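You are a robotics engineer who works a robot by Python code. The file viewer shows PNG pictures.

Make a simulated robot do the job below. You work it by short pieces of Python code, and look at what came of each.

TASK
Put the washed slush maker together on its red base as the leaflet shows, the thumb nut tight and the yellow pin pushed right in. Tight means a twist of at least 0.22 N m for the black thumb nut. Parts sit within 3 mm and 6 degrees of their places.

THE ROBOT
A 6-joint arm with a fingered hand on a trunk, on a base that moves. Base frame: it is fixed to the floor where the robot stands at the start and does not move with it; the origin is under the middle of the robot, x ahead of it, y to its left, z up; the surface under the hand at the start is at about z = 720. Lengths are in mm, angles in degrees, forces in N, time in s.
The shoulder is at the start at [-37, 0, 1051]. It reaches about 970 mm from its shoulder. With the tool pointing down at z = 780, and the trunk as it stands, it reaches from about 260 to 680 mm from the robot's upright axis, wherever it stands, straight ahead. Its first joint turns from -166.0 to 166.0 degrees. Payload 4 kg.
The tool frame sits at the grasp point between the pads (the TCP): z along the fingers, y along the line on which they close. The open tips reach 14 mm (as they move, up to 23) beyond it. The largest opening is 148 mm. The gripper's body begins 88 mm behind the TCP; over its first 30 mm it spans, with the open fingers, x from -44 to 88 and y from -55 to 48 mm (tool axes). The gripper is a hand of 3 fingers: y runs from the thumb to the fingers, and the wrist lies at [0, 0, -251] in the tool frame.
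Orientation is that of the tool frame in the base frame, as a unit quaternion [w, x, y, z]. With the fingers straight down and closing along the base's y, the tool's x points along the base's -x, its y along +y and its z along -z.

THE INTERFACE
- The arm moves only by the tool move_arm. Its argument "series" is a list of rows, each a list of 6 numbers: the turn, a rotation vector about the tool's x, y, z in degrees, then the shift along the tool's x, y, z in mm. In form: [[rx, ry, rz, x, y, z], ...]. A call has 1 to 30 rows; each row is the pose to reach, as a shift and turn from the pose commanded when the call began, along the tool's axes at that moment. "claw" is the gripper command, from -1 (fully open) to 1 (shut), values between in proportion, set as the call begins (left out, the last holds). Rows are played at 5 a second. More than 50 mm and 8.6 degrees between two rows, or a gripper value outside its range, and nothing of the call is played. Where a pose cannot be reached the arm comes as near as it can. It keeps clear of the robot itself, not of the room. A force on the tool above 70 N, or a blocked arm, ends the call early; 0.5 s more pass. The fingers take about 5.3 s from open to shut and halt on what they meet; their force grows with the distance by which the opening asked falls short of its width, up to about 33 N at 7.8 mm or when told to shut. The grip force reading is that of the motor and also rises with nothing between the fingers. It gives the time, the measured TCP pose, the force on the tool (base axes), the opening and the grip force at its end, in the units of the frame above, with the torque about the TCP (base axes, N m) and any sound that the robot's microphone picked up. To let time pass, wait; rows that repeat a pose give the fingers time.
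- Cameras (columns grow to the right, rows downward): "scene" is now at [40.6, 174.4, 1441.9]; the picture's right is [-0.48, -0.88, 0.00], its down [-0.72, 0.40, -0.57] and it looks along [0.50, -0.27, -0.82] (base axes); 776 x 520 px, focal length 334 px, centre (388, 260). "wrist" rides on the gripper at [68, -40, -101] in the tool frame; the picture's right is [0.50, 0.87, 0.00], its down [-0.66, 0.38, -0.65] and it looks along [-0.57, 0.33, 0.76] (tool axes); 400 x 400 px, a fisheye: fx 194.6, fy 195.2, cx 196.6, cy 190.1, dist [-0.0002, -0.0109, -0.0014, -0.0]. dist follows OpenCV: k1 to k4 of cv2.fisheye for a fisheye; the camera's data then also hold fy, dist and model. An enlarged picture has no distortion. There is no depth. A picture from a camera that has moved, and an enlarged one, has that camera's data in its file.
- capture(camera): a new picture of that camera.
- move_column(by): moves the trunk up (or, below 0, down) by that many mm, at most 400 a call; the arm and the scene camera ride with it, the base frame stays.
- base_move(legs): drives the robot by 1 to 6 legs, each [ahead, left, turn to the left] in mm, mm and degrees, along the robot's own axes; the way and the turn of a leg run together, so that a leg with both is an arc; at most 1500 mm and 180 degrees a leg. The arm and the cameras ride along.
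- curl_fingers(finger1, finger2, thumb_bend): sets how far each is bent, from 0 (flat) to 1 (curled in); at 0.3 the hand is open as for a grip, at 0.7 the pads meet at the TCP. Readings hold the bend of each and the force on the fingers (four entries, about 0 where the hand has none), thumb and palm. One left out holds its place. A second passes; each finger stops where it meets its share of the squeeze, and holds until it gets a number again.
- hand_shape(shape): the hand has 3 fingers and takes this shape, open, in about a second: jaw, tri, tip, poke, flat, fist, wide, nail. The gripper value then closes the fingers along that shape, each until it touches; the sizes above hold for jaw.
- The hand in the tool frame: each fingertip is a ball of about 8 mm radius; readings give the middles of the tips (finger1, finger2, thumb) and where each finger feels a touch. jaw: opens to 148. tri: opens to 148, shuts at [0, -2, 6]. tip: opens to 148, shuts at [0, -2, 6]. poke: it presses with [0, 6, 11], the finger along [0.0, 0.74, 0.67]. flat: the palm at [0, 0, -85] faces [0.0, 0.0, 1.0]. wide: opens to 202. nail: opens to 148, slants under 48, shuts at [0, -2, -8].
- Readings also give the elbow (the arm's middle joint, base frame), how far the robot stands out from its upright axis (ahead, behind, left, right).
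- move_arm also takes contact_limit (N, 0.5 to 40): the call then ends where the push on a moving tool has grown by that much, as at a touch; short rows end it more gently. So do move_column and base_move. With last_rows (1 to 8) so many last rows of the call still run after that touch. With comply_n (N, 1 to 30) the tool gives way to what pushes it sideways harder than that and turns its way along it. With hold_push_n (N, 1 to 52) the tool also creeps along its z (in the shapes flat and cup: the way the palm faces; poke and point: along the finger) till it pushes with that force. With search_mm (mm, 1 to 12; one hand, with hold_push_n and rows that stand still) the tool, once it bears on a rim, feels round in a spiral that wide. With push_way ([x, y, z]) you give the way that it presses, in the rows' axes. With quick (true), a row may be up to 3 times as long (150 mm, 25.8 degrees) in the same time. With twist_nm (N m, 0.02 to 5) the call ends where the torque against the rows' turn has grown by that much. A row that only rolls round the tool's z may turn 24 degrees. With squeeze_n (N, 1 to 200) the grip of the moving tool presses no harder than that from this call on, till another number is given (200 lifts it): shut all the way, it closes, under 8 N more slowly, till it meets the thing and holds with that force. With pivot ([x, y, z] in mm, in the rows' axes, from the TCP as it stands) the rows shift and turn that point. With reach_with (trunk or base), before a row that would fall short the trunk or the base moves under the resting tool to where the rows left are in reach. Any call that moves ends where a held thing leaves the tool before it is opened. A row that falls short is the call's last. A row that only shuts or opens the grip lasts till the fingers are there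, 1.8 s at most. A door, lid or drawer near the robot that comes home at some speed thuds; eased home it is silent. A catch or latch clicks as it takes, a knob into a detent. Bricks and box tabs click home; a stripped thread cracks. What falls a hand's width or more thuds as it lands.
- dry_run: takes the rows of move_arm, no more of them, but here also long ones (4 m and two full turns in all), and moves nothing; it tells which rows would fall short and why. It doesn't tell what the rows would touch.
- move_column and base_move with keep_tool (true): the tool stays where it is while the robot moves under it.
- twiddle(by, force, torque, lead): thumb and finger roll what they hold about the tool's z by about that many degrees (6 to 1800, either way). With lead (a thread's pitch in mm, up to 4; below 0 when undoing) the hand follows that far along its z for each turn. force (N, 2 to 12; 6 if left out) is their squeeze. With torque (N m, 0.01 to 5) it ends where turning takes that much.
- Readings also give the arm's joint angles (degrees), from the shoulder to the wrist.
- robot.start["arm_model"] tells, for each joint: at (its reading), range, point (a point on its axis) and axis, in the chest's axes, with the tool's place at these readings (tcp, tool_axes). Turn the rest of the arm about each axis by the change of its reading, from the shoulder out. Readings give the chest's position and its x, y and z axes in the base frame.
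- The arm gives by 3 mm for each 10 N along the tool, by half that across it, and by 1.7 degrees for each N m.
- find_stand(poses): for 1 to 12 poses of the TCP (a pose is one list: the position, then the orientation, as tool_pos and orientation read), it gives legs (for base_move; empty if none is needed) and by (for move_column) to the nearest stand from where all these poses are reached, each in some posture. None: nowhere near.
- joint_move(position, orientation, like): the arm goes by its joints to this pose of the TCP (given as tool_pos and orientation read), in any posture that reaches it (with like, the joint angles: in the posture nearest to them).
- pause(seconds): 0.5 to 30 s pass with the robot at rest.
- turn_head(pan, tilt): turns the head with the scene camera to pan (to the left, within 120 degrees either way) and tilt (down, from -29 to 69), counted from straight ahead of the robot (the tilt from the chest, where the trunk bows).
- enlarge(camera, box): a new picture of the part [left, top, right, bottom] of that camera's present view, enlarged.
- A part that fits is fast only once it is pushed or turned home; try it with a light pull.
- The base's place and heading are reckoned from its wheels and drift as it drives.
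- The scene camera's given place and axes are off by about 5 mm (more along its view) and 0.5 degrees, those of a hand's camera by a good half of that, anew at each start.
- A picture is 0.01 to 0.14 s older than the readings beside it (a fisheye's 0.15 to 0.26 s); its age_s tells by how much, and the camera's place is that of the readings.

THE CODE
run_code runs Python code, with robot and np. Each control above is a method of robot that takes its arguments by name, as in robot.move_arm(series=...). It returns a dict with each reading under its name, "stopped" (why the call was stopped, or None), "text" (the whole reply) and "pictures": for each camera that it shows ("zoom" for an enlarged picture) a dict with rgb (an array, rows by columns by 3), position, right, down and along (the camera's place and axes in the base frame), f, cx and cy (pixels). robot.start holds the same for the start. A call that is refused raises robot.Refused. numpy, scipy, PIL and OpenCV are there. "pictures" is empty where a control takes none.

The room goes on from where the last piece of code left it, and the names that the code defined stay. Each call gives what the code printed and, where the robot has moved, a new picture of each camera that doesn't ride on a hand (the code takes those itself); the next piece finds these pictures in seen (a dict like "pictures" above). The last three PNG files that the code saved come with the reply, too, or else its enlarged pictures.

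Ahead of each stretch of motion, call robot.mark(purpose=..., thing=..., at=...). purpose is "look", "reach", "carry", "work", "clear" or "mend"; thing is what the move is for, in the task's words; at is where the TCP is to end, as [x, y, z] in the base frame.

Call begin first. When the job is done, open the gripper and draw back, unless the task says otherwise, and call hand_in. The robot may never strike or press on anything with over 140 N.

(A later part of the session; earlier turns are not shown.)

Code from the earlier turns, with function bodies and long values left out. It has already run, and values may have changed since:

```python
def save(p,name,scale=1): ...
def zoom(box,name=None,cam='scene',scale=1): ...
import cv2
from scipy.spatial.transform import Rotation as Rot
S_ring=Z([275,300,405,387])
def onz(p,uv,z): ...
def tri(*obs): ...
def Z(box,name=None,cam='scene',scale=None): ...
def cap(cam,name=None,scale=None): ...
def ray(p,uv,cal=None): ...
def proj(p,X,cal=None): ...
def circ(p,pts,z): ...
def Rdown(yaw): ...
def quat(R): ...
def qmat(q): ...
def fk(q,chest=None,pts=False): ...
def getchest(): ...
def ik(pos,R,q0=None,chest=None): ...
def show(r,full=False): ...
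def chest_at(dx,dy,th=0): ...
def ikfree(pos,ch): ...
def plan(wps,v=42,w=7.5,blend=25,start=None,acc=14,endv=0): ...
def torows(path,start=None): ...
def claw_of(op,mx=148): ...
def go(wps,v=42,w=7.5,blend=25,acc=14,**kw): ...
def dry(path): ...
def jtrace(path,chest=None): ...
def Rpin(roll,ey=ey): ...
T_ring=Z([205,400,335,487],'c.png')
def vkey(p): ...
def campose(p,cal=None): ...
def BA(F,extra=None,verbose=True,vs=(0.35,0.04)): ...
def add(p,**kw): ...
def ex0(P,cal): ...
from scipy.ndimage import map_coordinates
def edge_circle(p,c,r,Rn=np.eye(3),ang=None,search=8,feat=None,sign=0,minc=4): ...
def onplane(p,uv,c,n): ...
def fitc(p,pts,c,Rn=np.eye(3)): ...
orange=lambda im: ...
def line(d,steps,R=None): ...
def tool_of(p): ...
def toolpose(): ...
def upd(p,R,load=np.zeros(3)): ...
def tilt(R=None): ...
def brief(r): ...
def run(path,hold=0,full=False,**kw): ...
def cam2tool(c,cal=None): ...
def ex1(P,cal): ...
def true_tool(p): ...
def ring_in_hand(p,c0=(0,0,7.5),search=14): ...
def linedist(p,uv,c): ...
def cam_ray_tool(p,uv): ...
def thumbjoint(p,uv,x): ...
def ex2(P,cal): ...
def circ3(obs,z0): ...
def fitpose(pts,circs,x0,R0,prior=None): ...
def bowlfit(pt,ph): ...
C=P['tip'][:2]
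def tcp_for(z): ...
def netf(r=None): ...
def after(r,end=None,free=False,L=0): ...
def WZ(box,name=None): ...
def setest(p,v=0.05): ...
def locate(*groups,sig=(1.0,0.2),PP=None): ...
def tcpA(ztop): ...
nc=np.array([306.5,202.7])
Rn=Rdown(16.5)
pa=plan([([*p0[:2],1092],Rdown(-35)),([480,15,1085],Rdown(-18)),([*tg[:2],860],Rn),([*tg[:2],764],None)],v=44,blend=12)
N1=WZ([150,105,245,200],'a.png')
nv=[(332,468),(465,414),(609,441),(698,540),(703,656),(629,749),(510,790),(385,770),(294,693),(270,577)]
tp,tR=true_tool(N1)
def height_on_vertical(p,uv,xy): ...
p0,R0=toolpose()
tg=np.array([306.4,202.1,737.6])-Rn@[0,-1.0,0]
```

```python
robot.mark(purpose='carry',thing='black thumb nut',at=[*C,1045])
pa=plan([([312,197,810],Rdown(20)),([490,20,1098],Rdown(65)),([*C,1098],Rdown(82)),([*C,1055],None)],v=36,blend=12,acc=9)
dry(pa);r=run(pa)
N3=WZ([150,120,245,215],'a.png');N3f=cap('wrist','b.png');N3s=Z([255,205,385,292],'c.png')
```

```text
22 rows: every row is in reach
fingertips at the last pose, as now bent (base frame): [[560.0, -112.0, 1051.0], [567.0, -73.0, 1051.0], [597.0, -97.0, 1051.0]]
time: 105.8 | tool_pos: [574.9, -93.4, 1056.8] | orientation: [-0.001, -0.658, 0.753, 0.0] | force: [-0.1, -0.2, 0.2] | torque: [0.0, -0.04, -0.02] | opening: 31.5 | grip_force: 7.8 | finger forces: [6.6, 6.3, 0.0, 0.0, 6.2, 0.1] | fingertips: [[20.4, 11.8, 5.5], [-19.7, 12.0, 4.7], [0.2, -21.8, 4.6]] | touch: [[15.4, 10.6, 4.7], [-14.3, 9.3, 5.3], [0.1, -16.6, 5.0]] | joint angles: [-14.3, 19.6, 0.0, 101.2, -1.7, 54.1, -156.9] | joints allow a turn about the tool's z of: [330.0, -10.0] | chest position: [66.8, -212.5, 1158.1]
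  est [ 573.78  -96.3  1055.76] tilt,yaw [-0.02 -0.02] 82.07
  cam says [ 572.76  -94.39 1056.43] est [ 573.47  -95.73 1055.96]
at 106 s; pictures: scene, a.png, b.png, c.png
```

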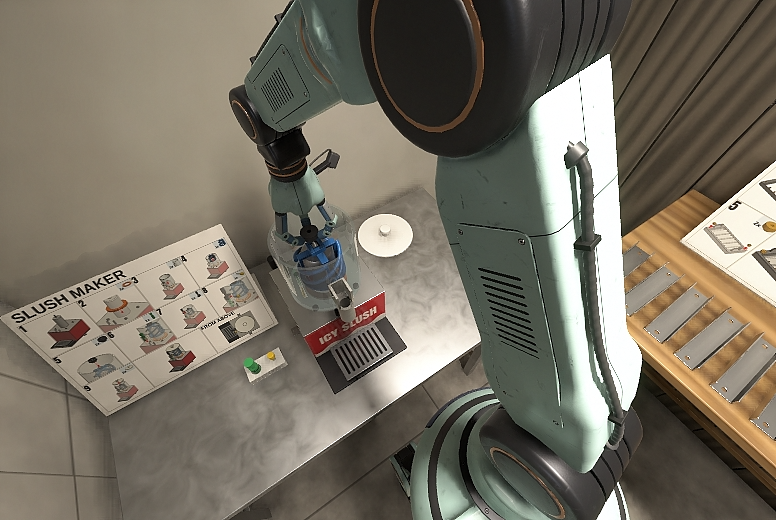

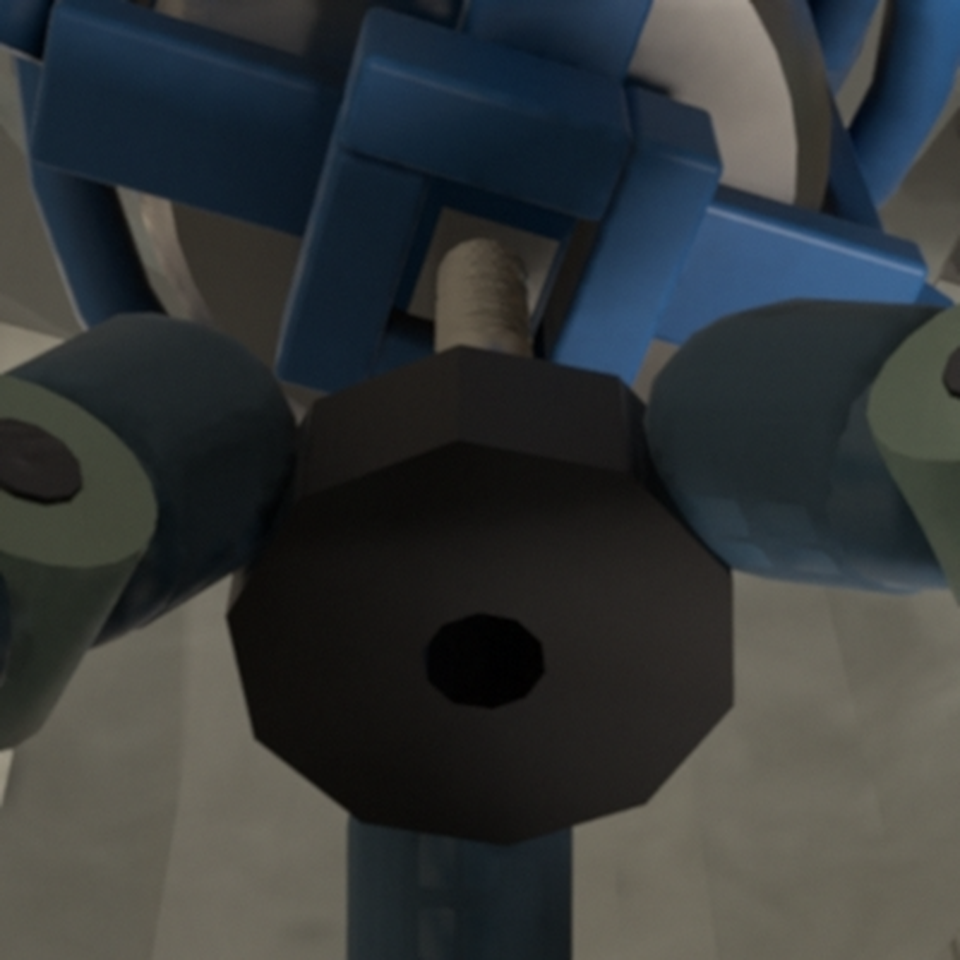

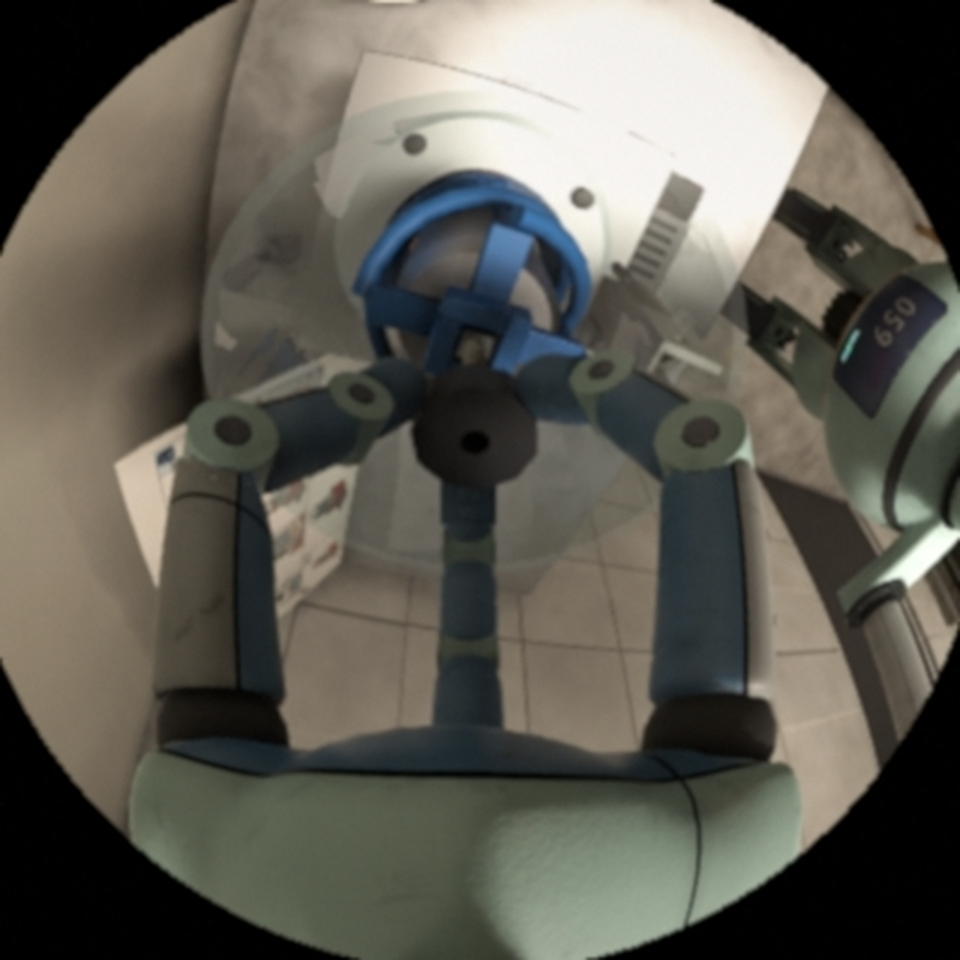

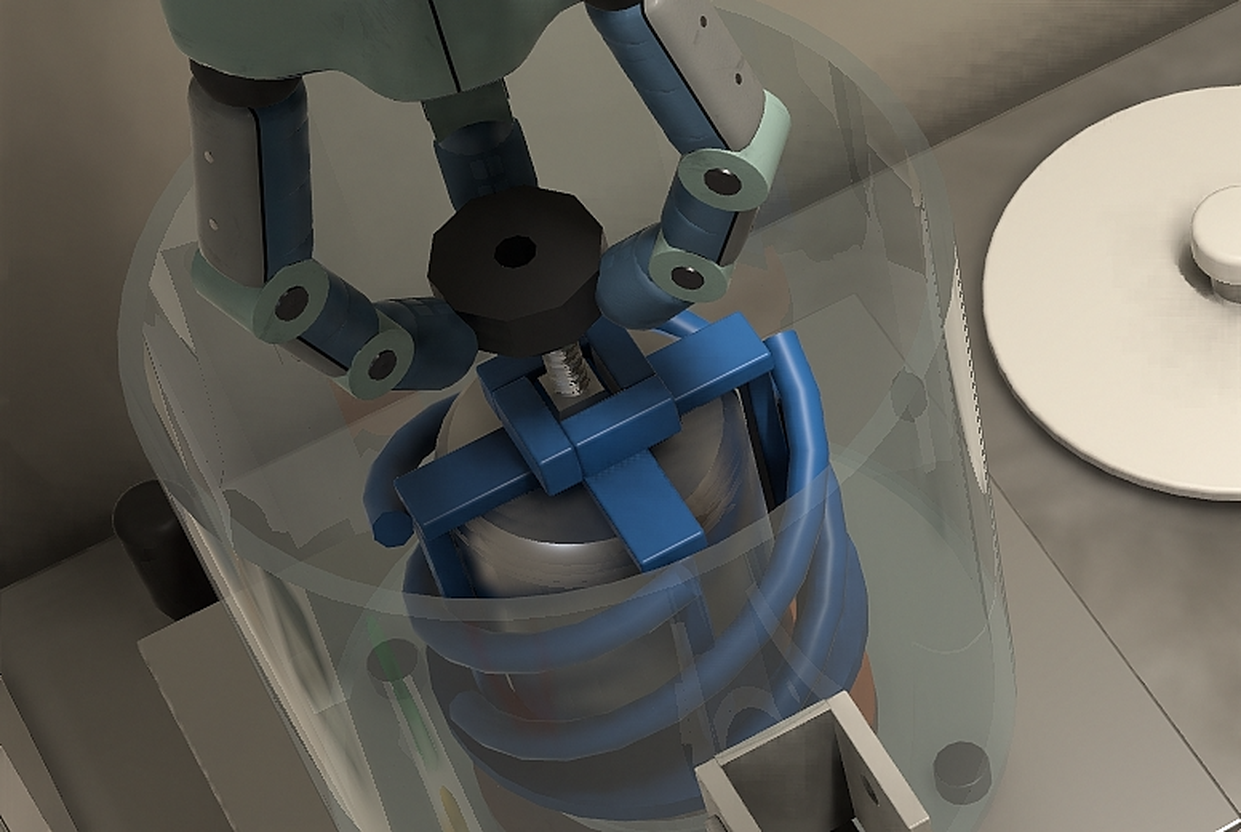

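```python
N3r=WZ([130,10,290,130],'a.png')
def vline(*obs):
    A=[];b=[]
    for p,uv in obs:
        o,d=ray(p,uv);n=np.array([-d[1],d[0]]);n/=np.linalg.norm(n);A.append(n);b.append(n@o[:2])
    return np.linalg.lstsq(np.array(A),np.array(b),rcond=None)[0]
locate((N3f,dict(padBR=(413,143),padFR=(583,198),cBR=(363,51))))
stud=vline((N3,(483,320)),(N3s,(565,366)));print('stud',stud)
nt,e=tri((N3,(485,662)),(N3s,(515,252)));print('nut',nt,e,vline((N3,(485,662)),(N3s,(515,252))))
tp,tR=true_tool(N3);print(tp,tilt(tR),(nt-tp)@tR)
def dec(k,z=0): a=np.radians(36*k);return np.array([18*np.cos(a),18*np.sin(a),z])
nv=[(298,499),(461,441),(630,475),(733,572),(734,704),(645,803),(507,846),(356,820),(255,737),(227,615)]
a0=onz(N3,nv[0],nt[2])-nt;R0_=Rot.from_euler('z',np.arctan2(a0[1],a0[0])).as_matrix()
pts=[(N3,uv,dec(-k)) for k,uv in enumerate(nv)]+[(N3,(315,401),dec(0,-11.7)),(N3,(461,345),dec(-1,-11.7)),(N3,(617,377),dec(-2,-11.7))]
x,R,e=fitpose(pts,[],nt,R0_);print(x,e,np.degrees(R[:2,2]),(x-tp)@tR)
print(np.array([proj(N3s,x+R@dec(k)) for k in range(10)]).round(0))
```

```text
view corr [ 0.49  0.21 -0.7   0.06  0.04  0.11] sd [0.78 0.84 0.93 0.16 0.17 0.18] px [0.6 2.  2.1]
stud [572.69 -98.37]
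nut [ 571.4   -95.27 1059.19] [0.25 0.25] [571.72 -95.51]
[ 572.37  -94.98 1057.02] (array([-0.3 , -0.17]), 82.34) [ 0.42  0.93 -2.17]
[ 571.37  -94.65 1058.57] 0.11 [0.16 0.38] [-0.19  1.04 -1.55]
[[520. 187.]
 [466. 201.]
 [429. 237.]
 [423. 280.]
 [451. 314.]
 [503. 325.]
 [558. 310.]
 [595. 273.]
 [599. 230.]
 [571. 197.]]
at 106 s; pictures: a.png
```

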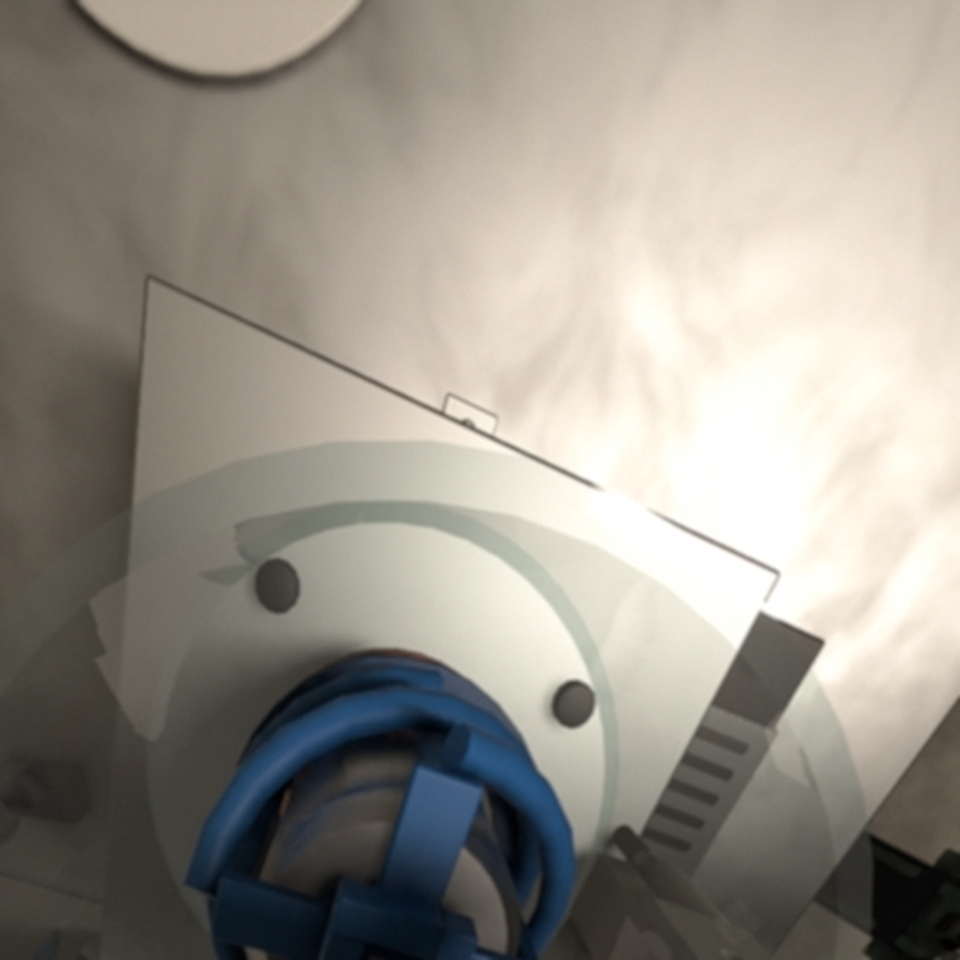

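```python
setest(N3)
r=run(line([1.0,-2.8,-9],[3,4,2]))
N4=WZ([150,120,245,215],'a.png');N4r=WZ([130,10,290,130]);N4s=Z([255,205,385,292],'c.png')
```

```text
time: 106.6 | tool_pos: [575.4, -96.9, 1048.5] | orientation: [-0.001, -0.658, 0.753, 0.0] | force: [0.2, 1.0, -0.5] | torque: [0.05, -0.01, 0.0] | opening: 31.5 | grip_force: 7.5 | finger forces: [6.6, 6.5, 0.0, 0.0, 6.2, 0.0] | fingertips: [[20.4, 11.8, 5.5], [-19.7, 12.0, 4.7], [0.2, -21.8, 4.6]] | touch: [[15.3, 9.6, 5.1], [-15.1, 9.3, 5.2], [0.1, -16.4, 4.8]] | joint angles: [-13.8, 20.4, 0.0, 101.5, -1.7, 52.9, -157.4] | joints allow a turn about the tool's z of: [330.0, -10.0] | chest position: [66.6, -212.5, 1158.1]
  est [ 573.54  -97.71 1048.06] tilt,yaw [-0.29 -0.16] 82.34
  cam says [ 575.66  -98.46 1047.58] est [ 573.71  -97.77 1048.02]
at 107 s; pictures: scene, a.png, c.png
```

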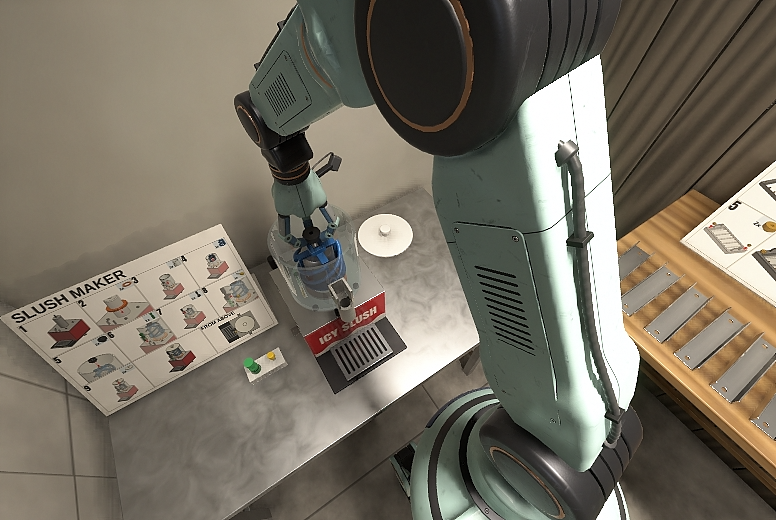

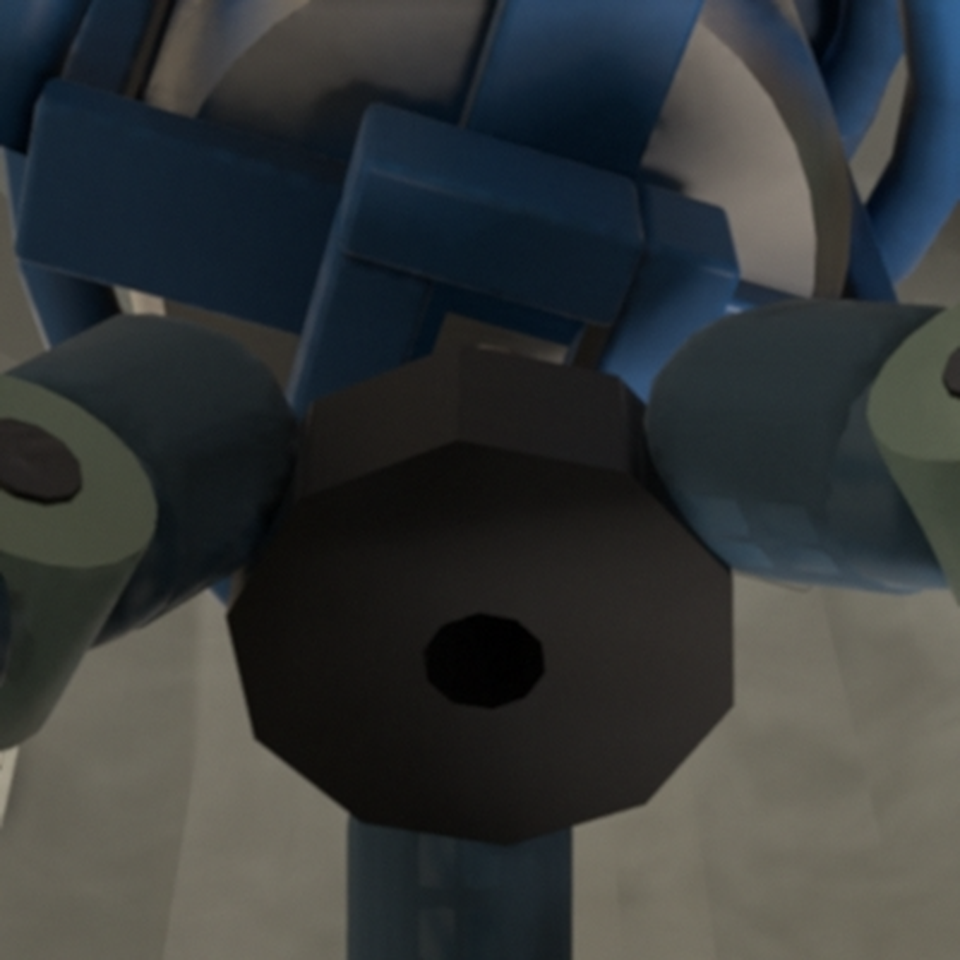

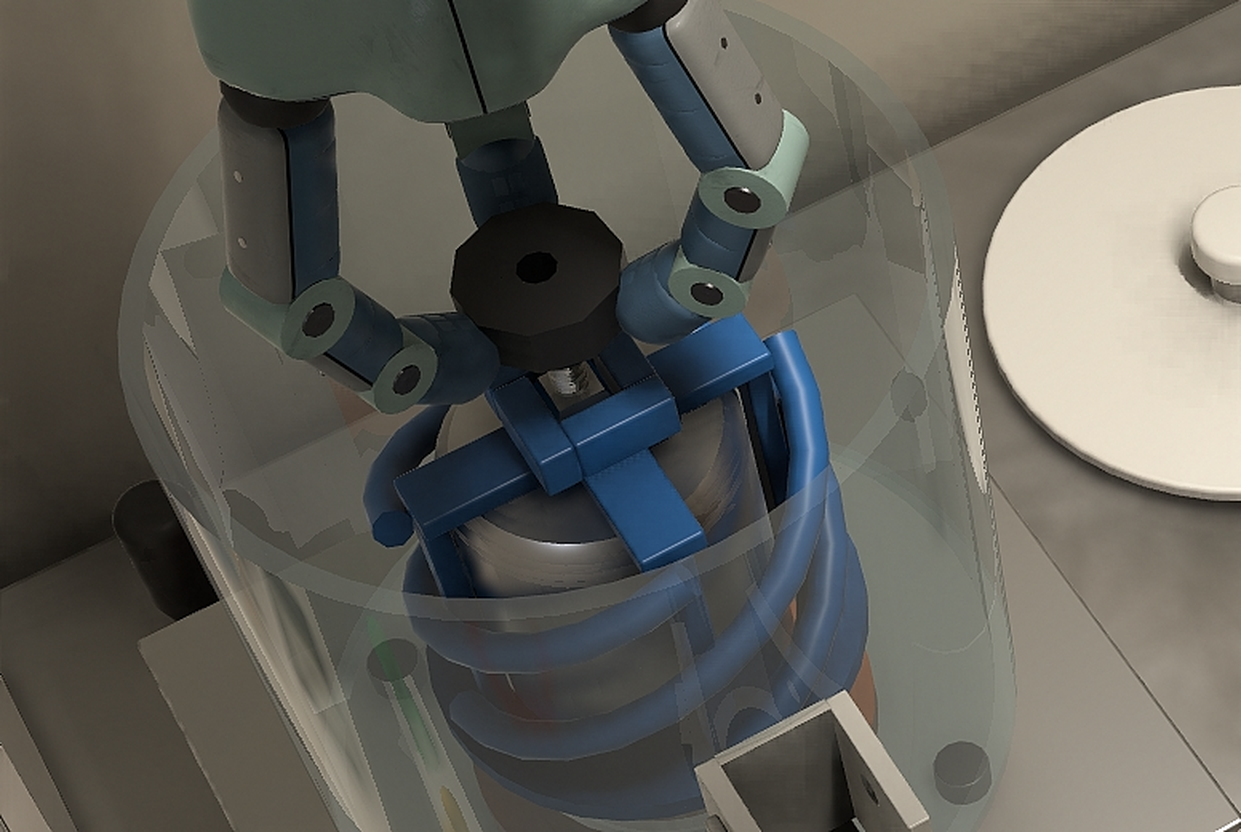

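```python
PL={'a':onz(N3,(441,208),1011),'b':onz(N3,(721,170),1013),'c':onz(N3,(33,158),1001),'d':onz(N3,(345,151),1013)}
locate((N4,dict(a=(446,315),b=(740,275),c=(16,258),d=(346,256))),PP=PL,sig=(1.5,.15))
print('stud',vline((N3,(483,320)),(N4s,(568,380))));nt,e=tri((N4,(485,662)),(N4s,(537,268)));print(nt,e,vline((N4,(485,662)),(N4s,(537,268))))
d=vline((N3,(483,320)),(N4s,(568,380)))-vline((N4,(485,662)),(N4s,(537,268)));print(d)
setest(N4);p0,R0=toolpose();print(p0,(nt-p0)@R0)
if np.linalg.norm(d)<1.6:
    p1=p0+[*d,-1.2]
    r=run([(p1-[0,0,k],R0) for k in np.arange(0,15.1,1.25)],contact_limit=2.5)
N5=WZ([150,120,245,215],'a.png');N5s=Z([255,205,385,292],'c.png')
```

```text
view corr [ 1.06 -0.96  3.02  0.03  0.05  0.06] sd [0.4  0.42 0.7  0.15 0.15 0.13] px [1.7 1.  2.4 2.1]
stud [572.76 -98.52]
[ 573.91  -99.43 1048.89] [0.04 0.04] [573.96 -99.46]
[-1.2   0.94]
[ 574.11  -97.81 1044.63] [ 1.64  0.01 -4.25]
time: 109.2 | tool_pos: [574.7, -97.1, 1035.7] | orientation: [0.0, -0.658, 0.753, -0.001] | force: [-0.2, -0.4, -0.1] | torque: [0.02, -0.02, -0.02] | opening: 31.3 | grip_force: 7.5 | finger forces: [6.6, 6.2, 0.1, 0.0, 6.3, 0.0] | fingertips: [[21.1, 11.6, 4.6], [-19.2, 12.3, 4.9], [0.2, -21.8, 4.6]] | touch: [[16.3, 10.3, 5.6], [-14.0, 9.1, 5.6], [1.2, -15.8, 5.2]] | joint angles: [-14.0, 21.2, 0.0, 102.4, -1.8, 51.2, -157.1] | joints allow a turn about the tool's z of: [330.0, -10.0] | chest position: [66.7, -212.6, 1158.1] | stopped in row 11: the force on the tool changed by as much as was asked; the commanded pose now lies on the row's line, as far along as the tool got
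  est [ 574.69  -97.11 1035.79] tilt,yaw [ 0.07 -0.09] 82.3
  cam says [ 574.99  -96.32 1037.44] est [ 574.84  -96.71 1036.61]
at 109 s; pictures: scene, a.png, c.png
```

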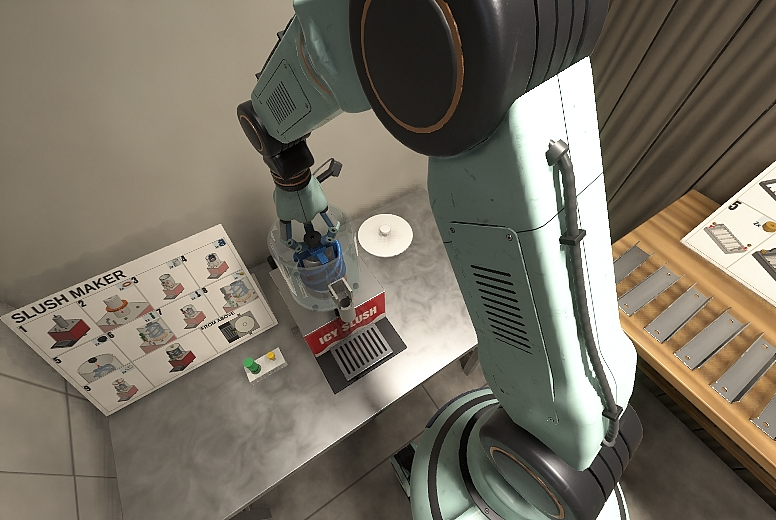

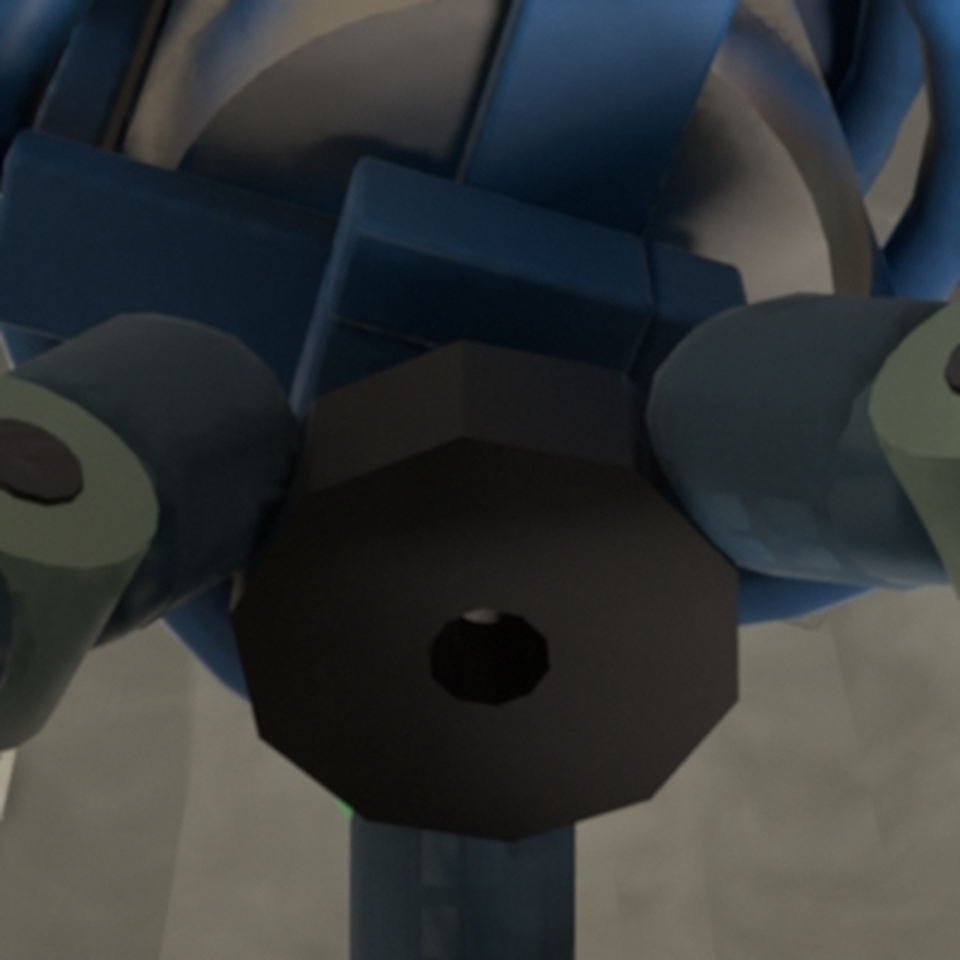

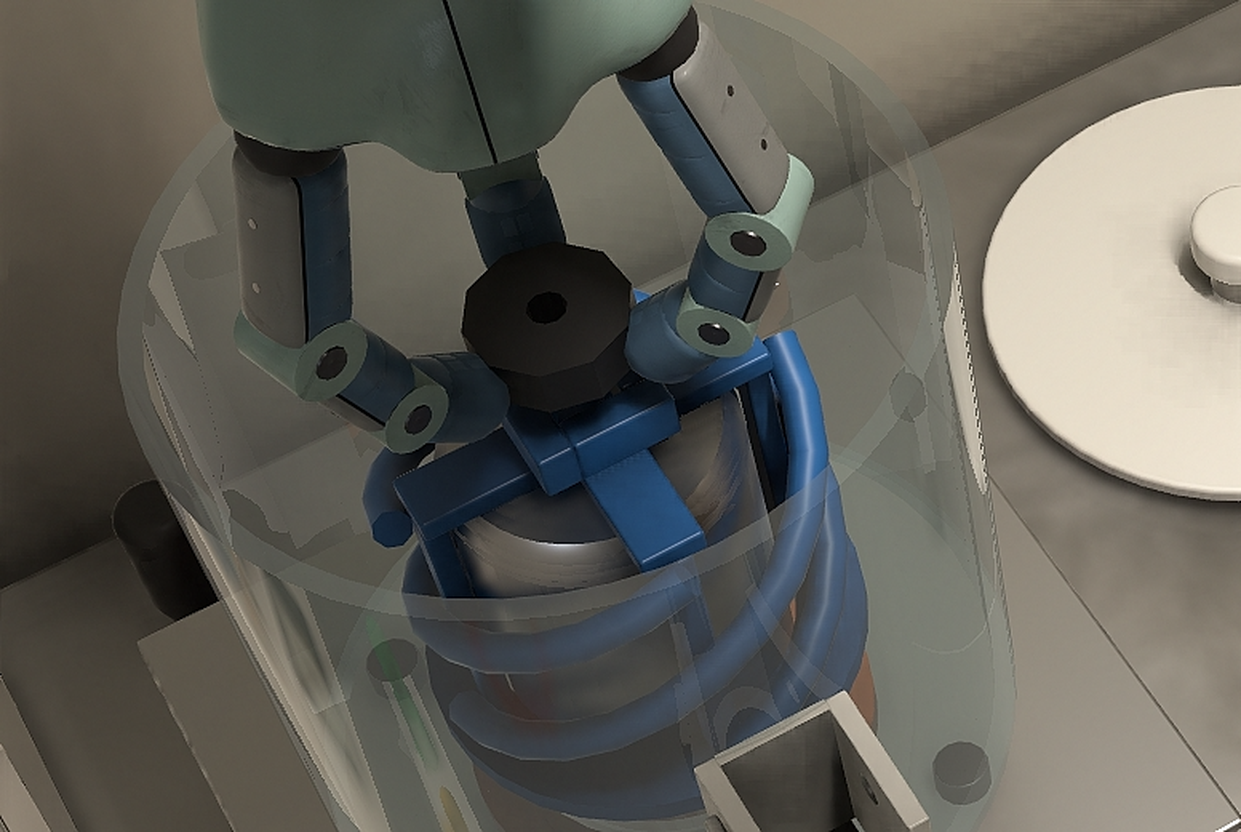

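```python
stud=np.array([572.75,-98.5])
def nutz(p):
    g=cv2.GaussianBlur(p['rgb'].astype(float).mean(2),(0,0),1);best=None
    for z in np.arange(1026,1046,.1):
        a=np.radians(np.arange(0,360,15));u=np.stack([np.cos(a),np.sin(a),0*a],1)
        f=lambda r:map_coordinates(g,(proj(p,np.r_[stud,z]+r*u)/p['s']-.5)[:,::-1].T,order=1)
        s=np.clip(f(5.0)-f(3.4),-15,15).mean()
        if best is None or s>best[0]: best=(s,z)
    return round(best[1],2),round(best[0],1)
print(nutz(N5s),height_on_vertical(N5s,(547,308),stud))
def roll(deg,step=22,piv=(0.3,0.9,0),dz=0,**kw):
    n=int(np.ceil(abs(deg)/step));st=np.ones(n+1);st[0]=st[-1]=.5;s=np.cumsum(st)/st.sum()
    rows=[[0,0,round(float(deg*k),2),0,0,round(float(dz*k),2)] for k in s]
    r=robot.move_arm(series=rows,pivot=list(piv),**kw);after(r);return r
robot.mark(purpose='work',thing='black thumb nut',at=[573,-98.4,1030])
r=roll(322,hold_push_n=3,twist_nm=0.15)
N6s=Z([255,205,385,292],'c.png');print(nutz(N6s));N6=WZ([150,120,245,215],'a.png')
```

```text
(np.float64(1037.5), np.float64(14.3)) 1037.6455242674795
time: 112.9 | tool_pos: [575.5, -95.3, 1034.3] | orientation: [0.001, 0.866, -0.5, -0.001] | force: [-0.3, -1.1, 3.4] | torque: [0.01, 0.03, 0.05] | opening: 31.7 | grip_force: 8.0 | finger forces: [7.5, 6.2, 0.1, 0.0, 6.4, 0.1] | fingertips: [[21.1, 11.6, 4.6], [-20.0, 11.5, 5.0], [-0.4, -20.5, 5.6]] | touch: [[14.2, 10.2, 4.3], [-13.9, 11.0, 4.8], [-0.1, -15.2, 5.0]] | joint angles: [-14.1, 21.5, 0.0, 102.4, -1.7, 51.1, 165.3] | joints allow a turn about the tool's z of: [0.0, -330.0] | chest position: [66.5, -212.6, 1158.1]
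  est [ 575.54  -95.15 1033.31] tilt,yaw [-0.16 -0.04] 119.63
(np.float64(1037.0), np.float64(13.3))
  cam says [ 575.26  -95.48 1035.15] est [ 575.42  -95.23 1033.72]
at 113 s; pictures: scene, c.png, a.png
```

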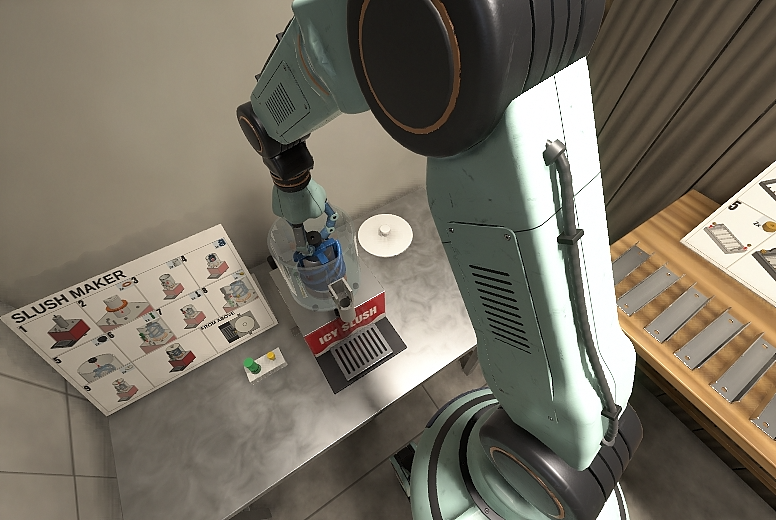

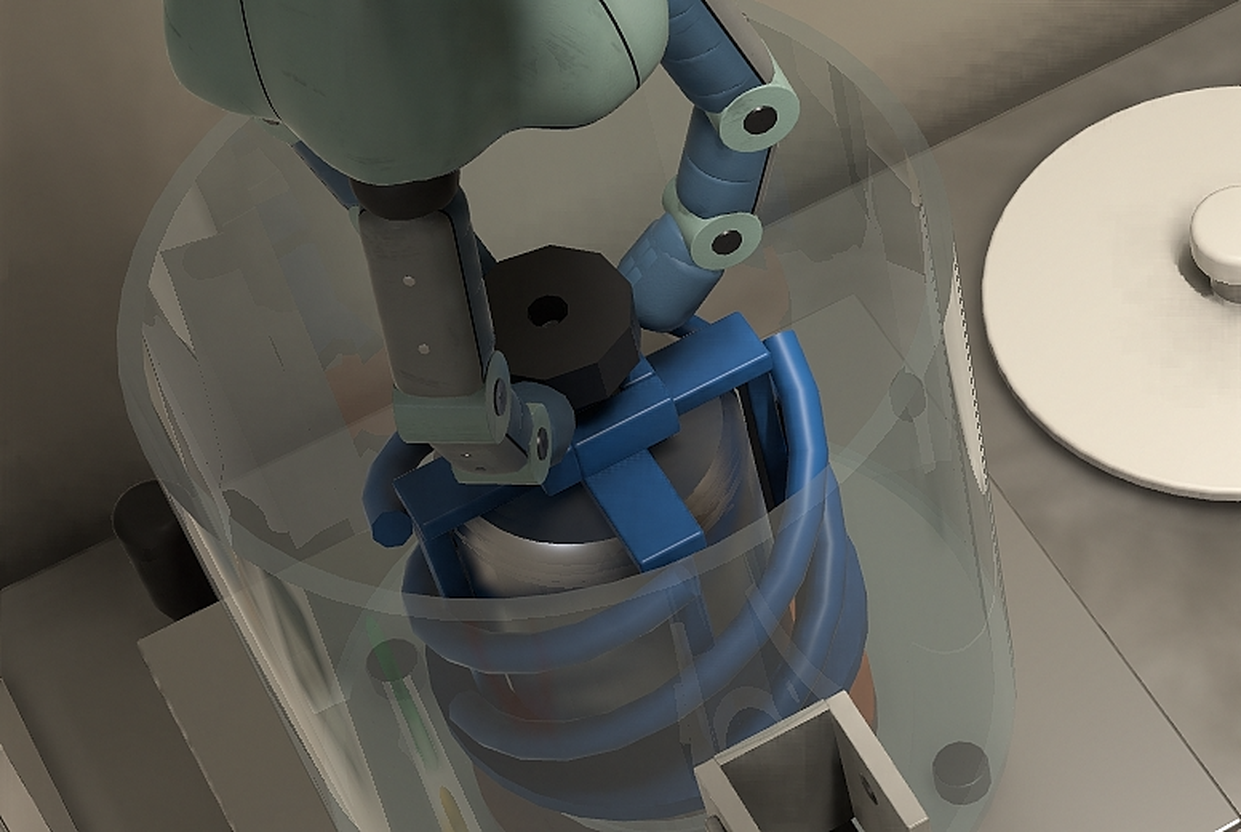

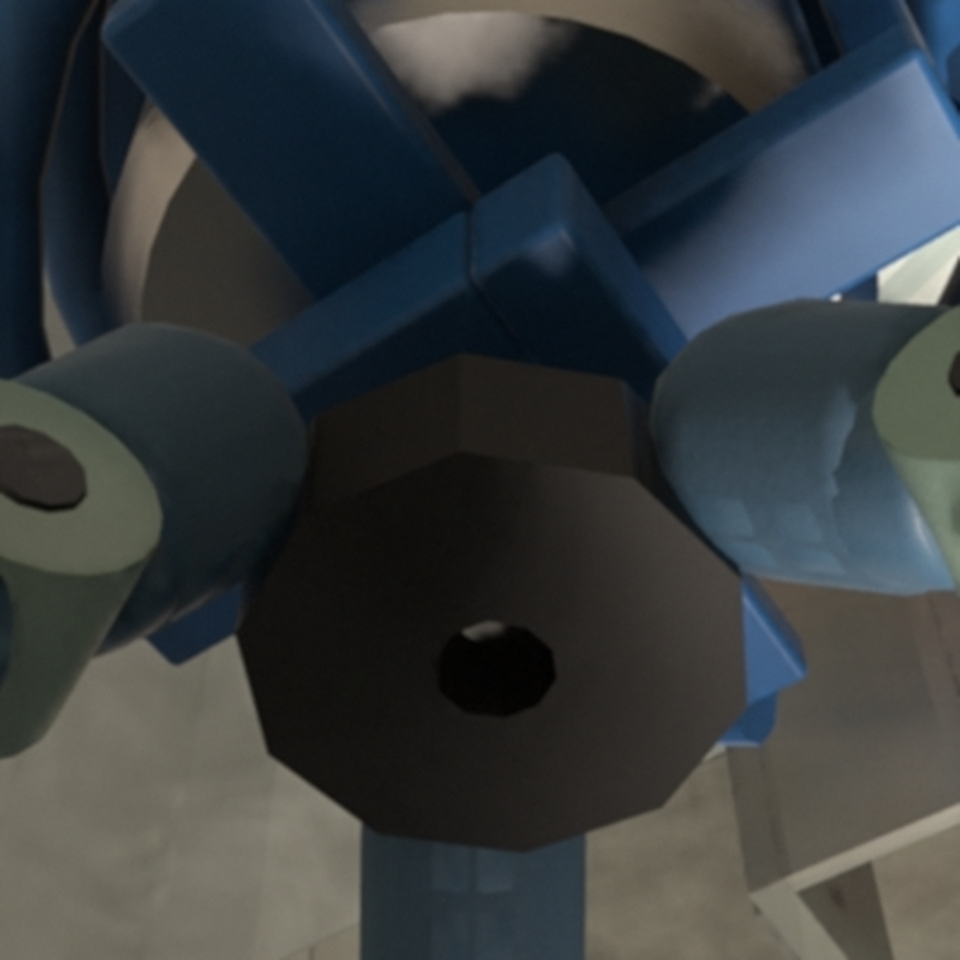

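```python
def nutz(p):
    g0=N5s['rgb'].mean(2).astype(np.float32);g1=p['rgb'].mean(2).astype(np.float32)
    M=np.eye(2,3,dtype=np.float32);_,M=cv2.findTransformECC(g0[345:460,260:520],g1[345:460,260:520],M,cv2.MOTION_TRANSLATION);sh=M[:,2]
    g=cv2.GaussianBlur(g1,(0,0),1);zs=np.arange(1026,1046,.1);S=[]
    a=np.radians(np.arange(0,360,15));u=np.stack([np.cos(a),np.sin(a),0*a],1)
    for z in zs:
        f=lambda r:map_coordinates(g,(proj(N5s,np.r_[stud,z]+r*u)/1.6-.5+sh)[:,::-1].T,order=1)
        S.append(np.clip(np.abs(f(4.7)-f(3.7)),0,20).mean())
    return round(zs[np.argmax(S)],2),round(max(S),1),sh
print(nutz(N5s),nutz(N6s))
PIV=(0.2,1.0,0)
def roll(deg,step=22,dz=0,pre=0,**kw):
    n=int(np.ceil(abs(deg)/step));st=np.ones(n+1);st[0]=st[-1]=.5;s=np.cumsum(st)/st.sum()
    rows=[[0]*6]*pre+[[0,0,round(float(deg*k),2),0,0,round(float(dz*k),2)] for k in s]
    r=robot.move_arm(series=rows,pivot=list(PIV),**kw);after(r);return r
r=roll(-324,step=23.5,pre=1,claw=claw_of(43,202),dz=-1.5)
print(nutz(Z([255,205,385,292],'b.png')))
r=roll(324,pre=1,claw=1,squeeze_n=9,hold_push_n=3,twist_nm=0.15)
N6s2=Z([255,205,385,292],'c.png');print(nutz(N6s2));N6=WZ([150,120,245,215],'a.png')
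```

```text
(np.float64(1037.7), np.float32(13.2), array([-0.,  0.], dtype=float32)) (np.float64(1036.5), np.float32(11.3), array([-0.17, -0.05], dtype=float32))
time: 117.2 | tool_pos: [575.7, -95.6, 1034.4] | orientation: [-0.001, -0.673, 0.74, 0.0] | force: [0.1, -0.4, 0.0] | torque: [-0.04, 0.03, -0.01] | opening: 41.4 | grip_force: 0.0 | finger forces: [0.1, 0.0, 0.1, 0.0, 0.1, 0.0] | fingertips: [[26.0, 14.3, 6.0], [-25.5, 16.1, 5.9], [0.4, -28.9, 5.9]] | joint angles: [-14.0, 21.4, 0.0, 102.4, -1.7, 51.1, -159.3] | joints allow a turn about the tool's z of: [330.0, -10.0] | chest position: [66.6, -212.6, 1158.1]
  est [ 575.7   -95.6  1034.39] tilt,yaw [-0.09 -0.08] 84.92
(np.float64(1036.5), np.float32(11.5), array([ 0.04, -0.09], dtype=float32))
time: 122.2 | tool_pos: [574.6, -94.0, 1032.1] | orientation: [0.004, 0.866, -0.501, 0.0] | force: [-2.9, 1.7, 2.7] | torque: [-0.04, 0.0, 0.03] | opening: 26.6 | grip_force: 9.1 | finger forces: [11.1, 8.8, 0.0, 0.1, 7.9, 0.0] | fingertips: [[20.9, 12.3, 6.1], [-18.0, 11.5, 5.7], [-0.5, -20.6, 6.0]] | touch: [[16.0, 9.6, 7.2], [-12.8, 11.2, 5.7], [2.1, -15.3, 5.7]] | joint angles: [-14.3, 21.6, 0.0, 102.5, -2.1, 50.9, 165.9] | joints allow a turn about the tool's z of: [0.0, -330.0] | chest position: [66.5, -212.4, 1158.1]
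  est [ 575.04  -94.27 1031.32] tilt,yaw [-0.23 -0.39] 119.55
(np.float64(1035.5), np.float32(10.0), array([ 0.28, -0.51], dtype=float32))
  cam says [ 574.67  -95.48 1033.28] est [ 575.07  -95.   1031.89]
at 122 s; pictures: scene, b.png, c.png, a.png
```

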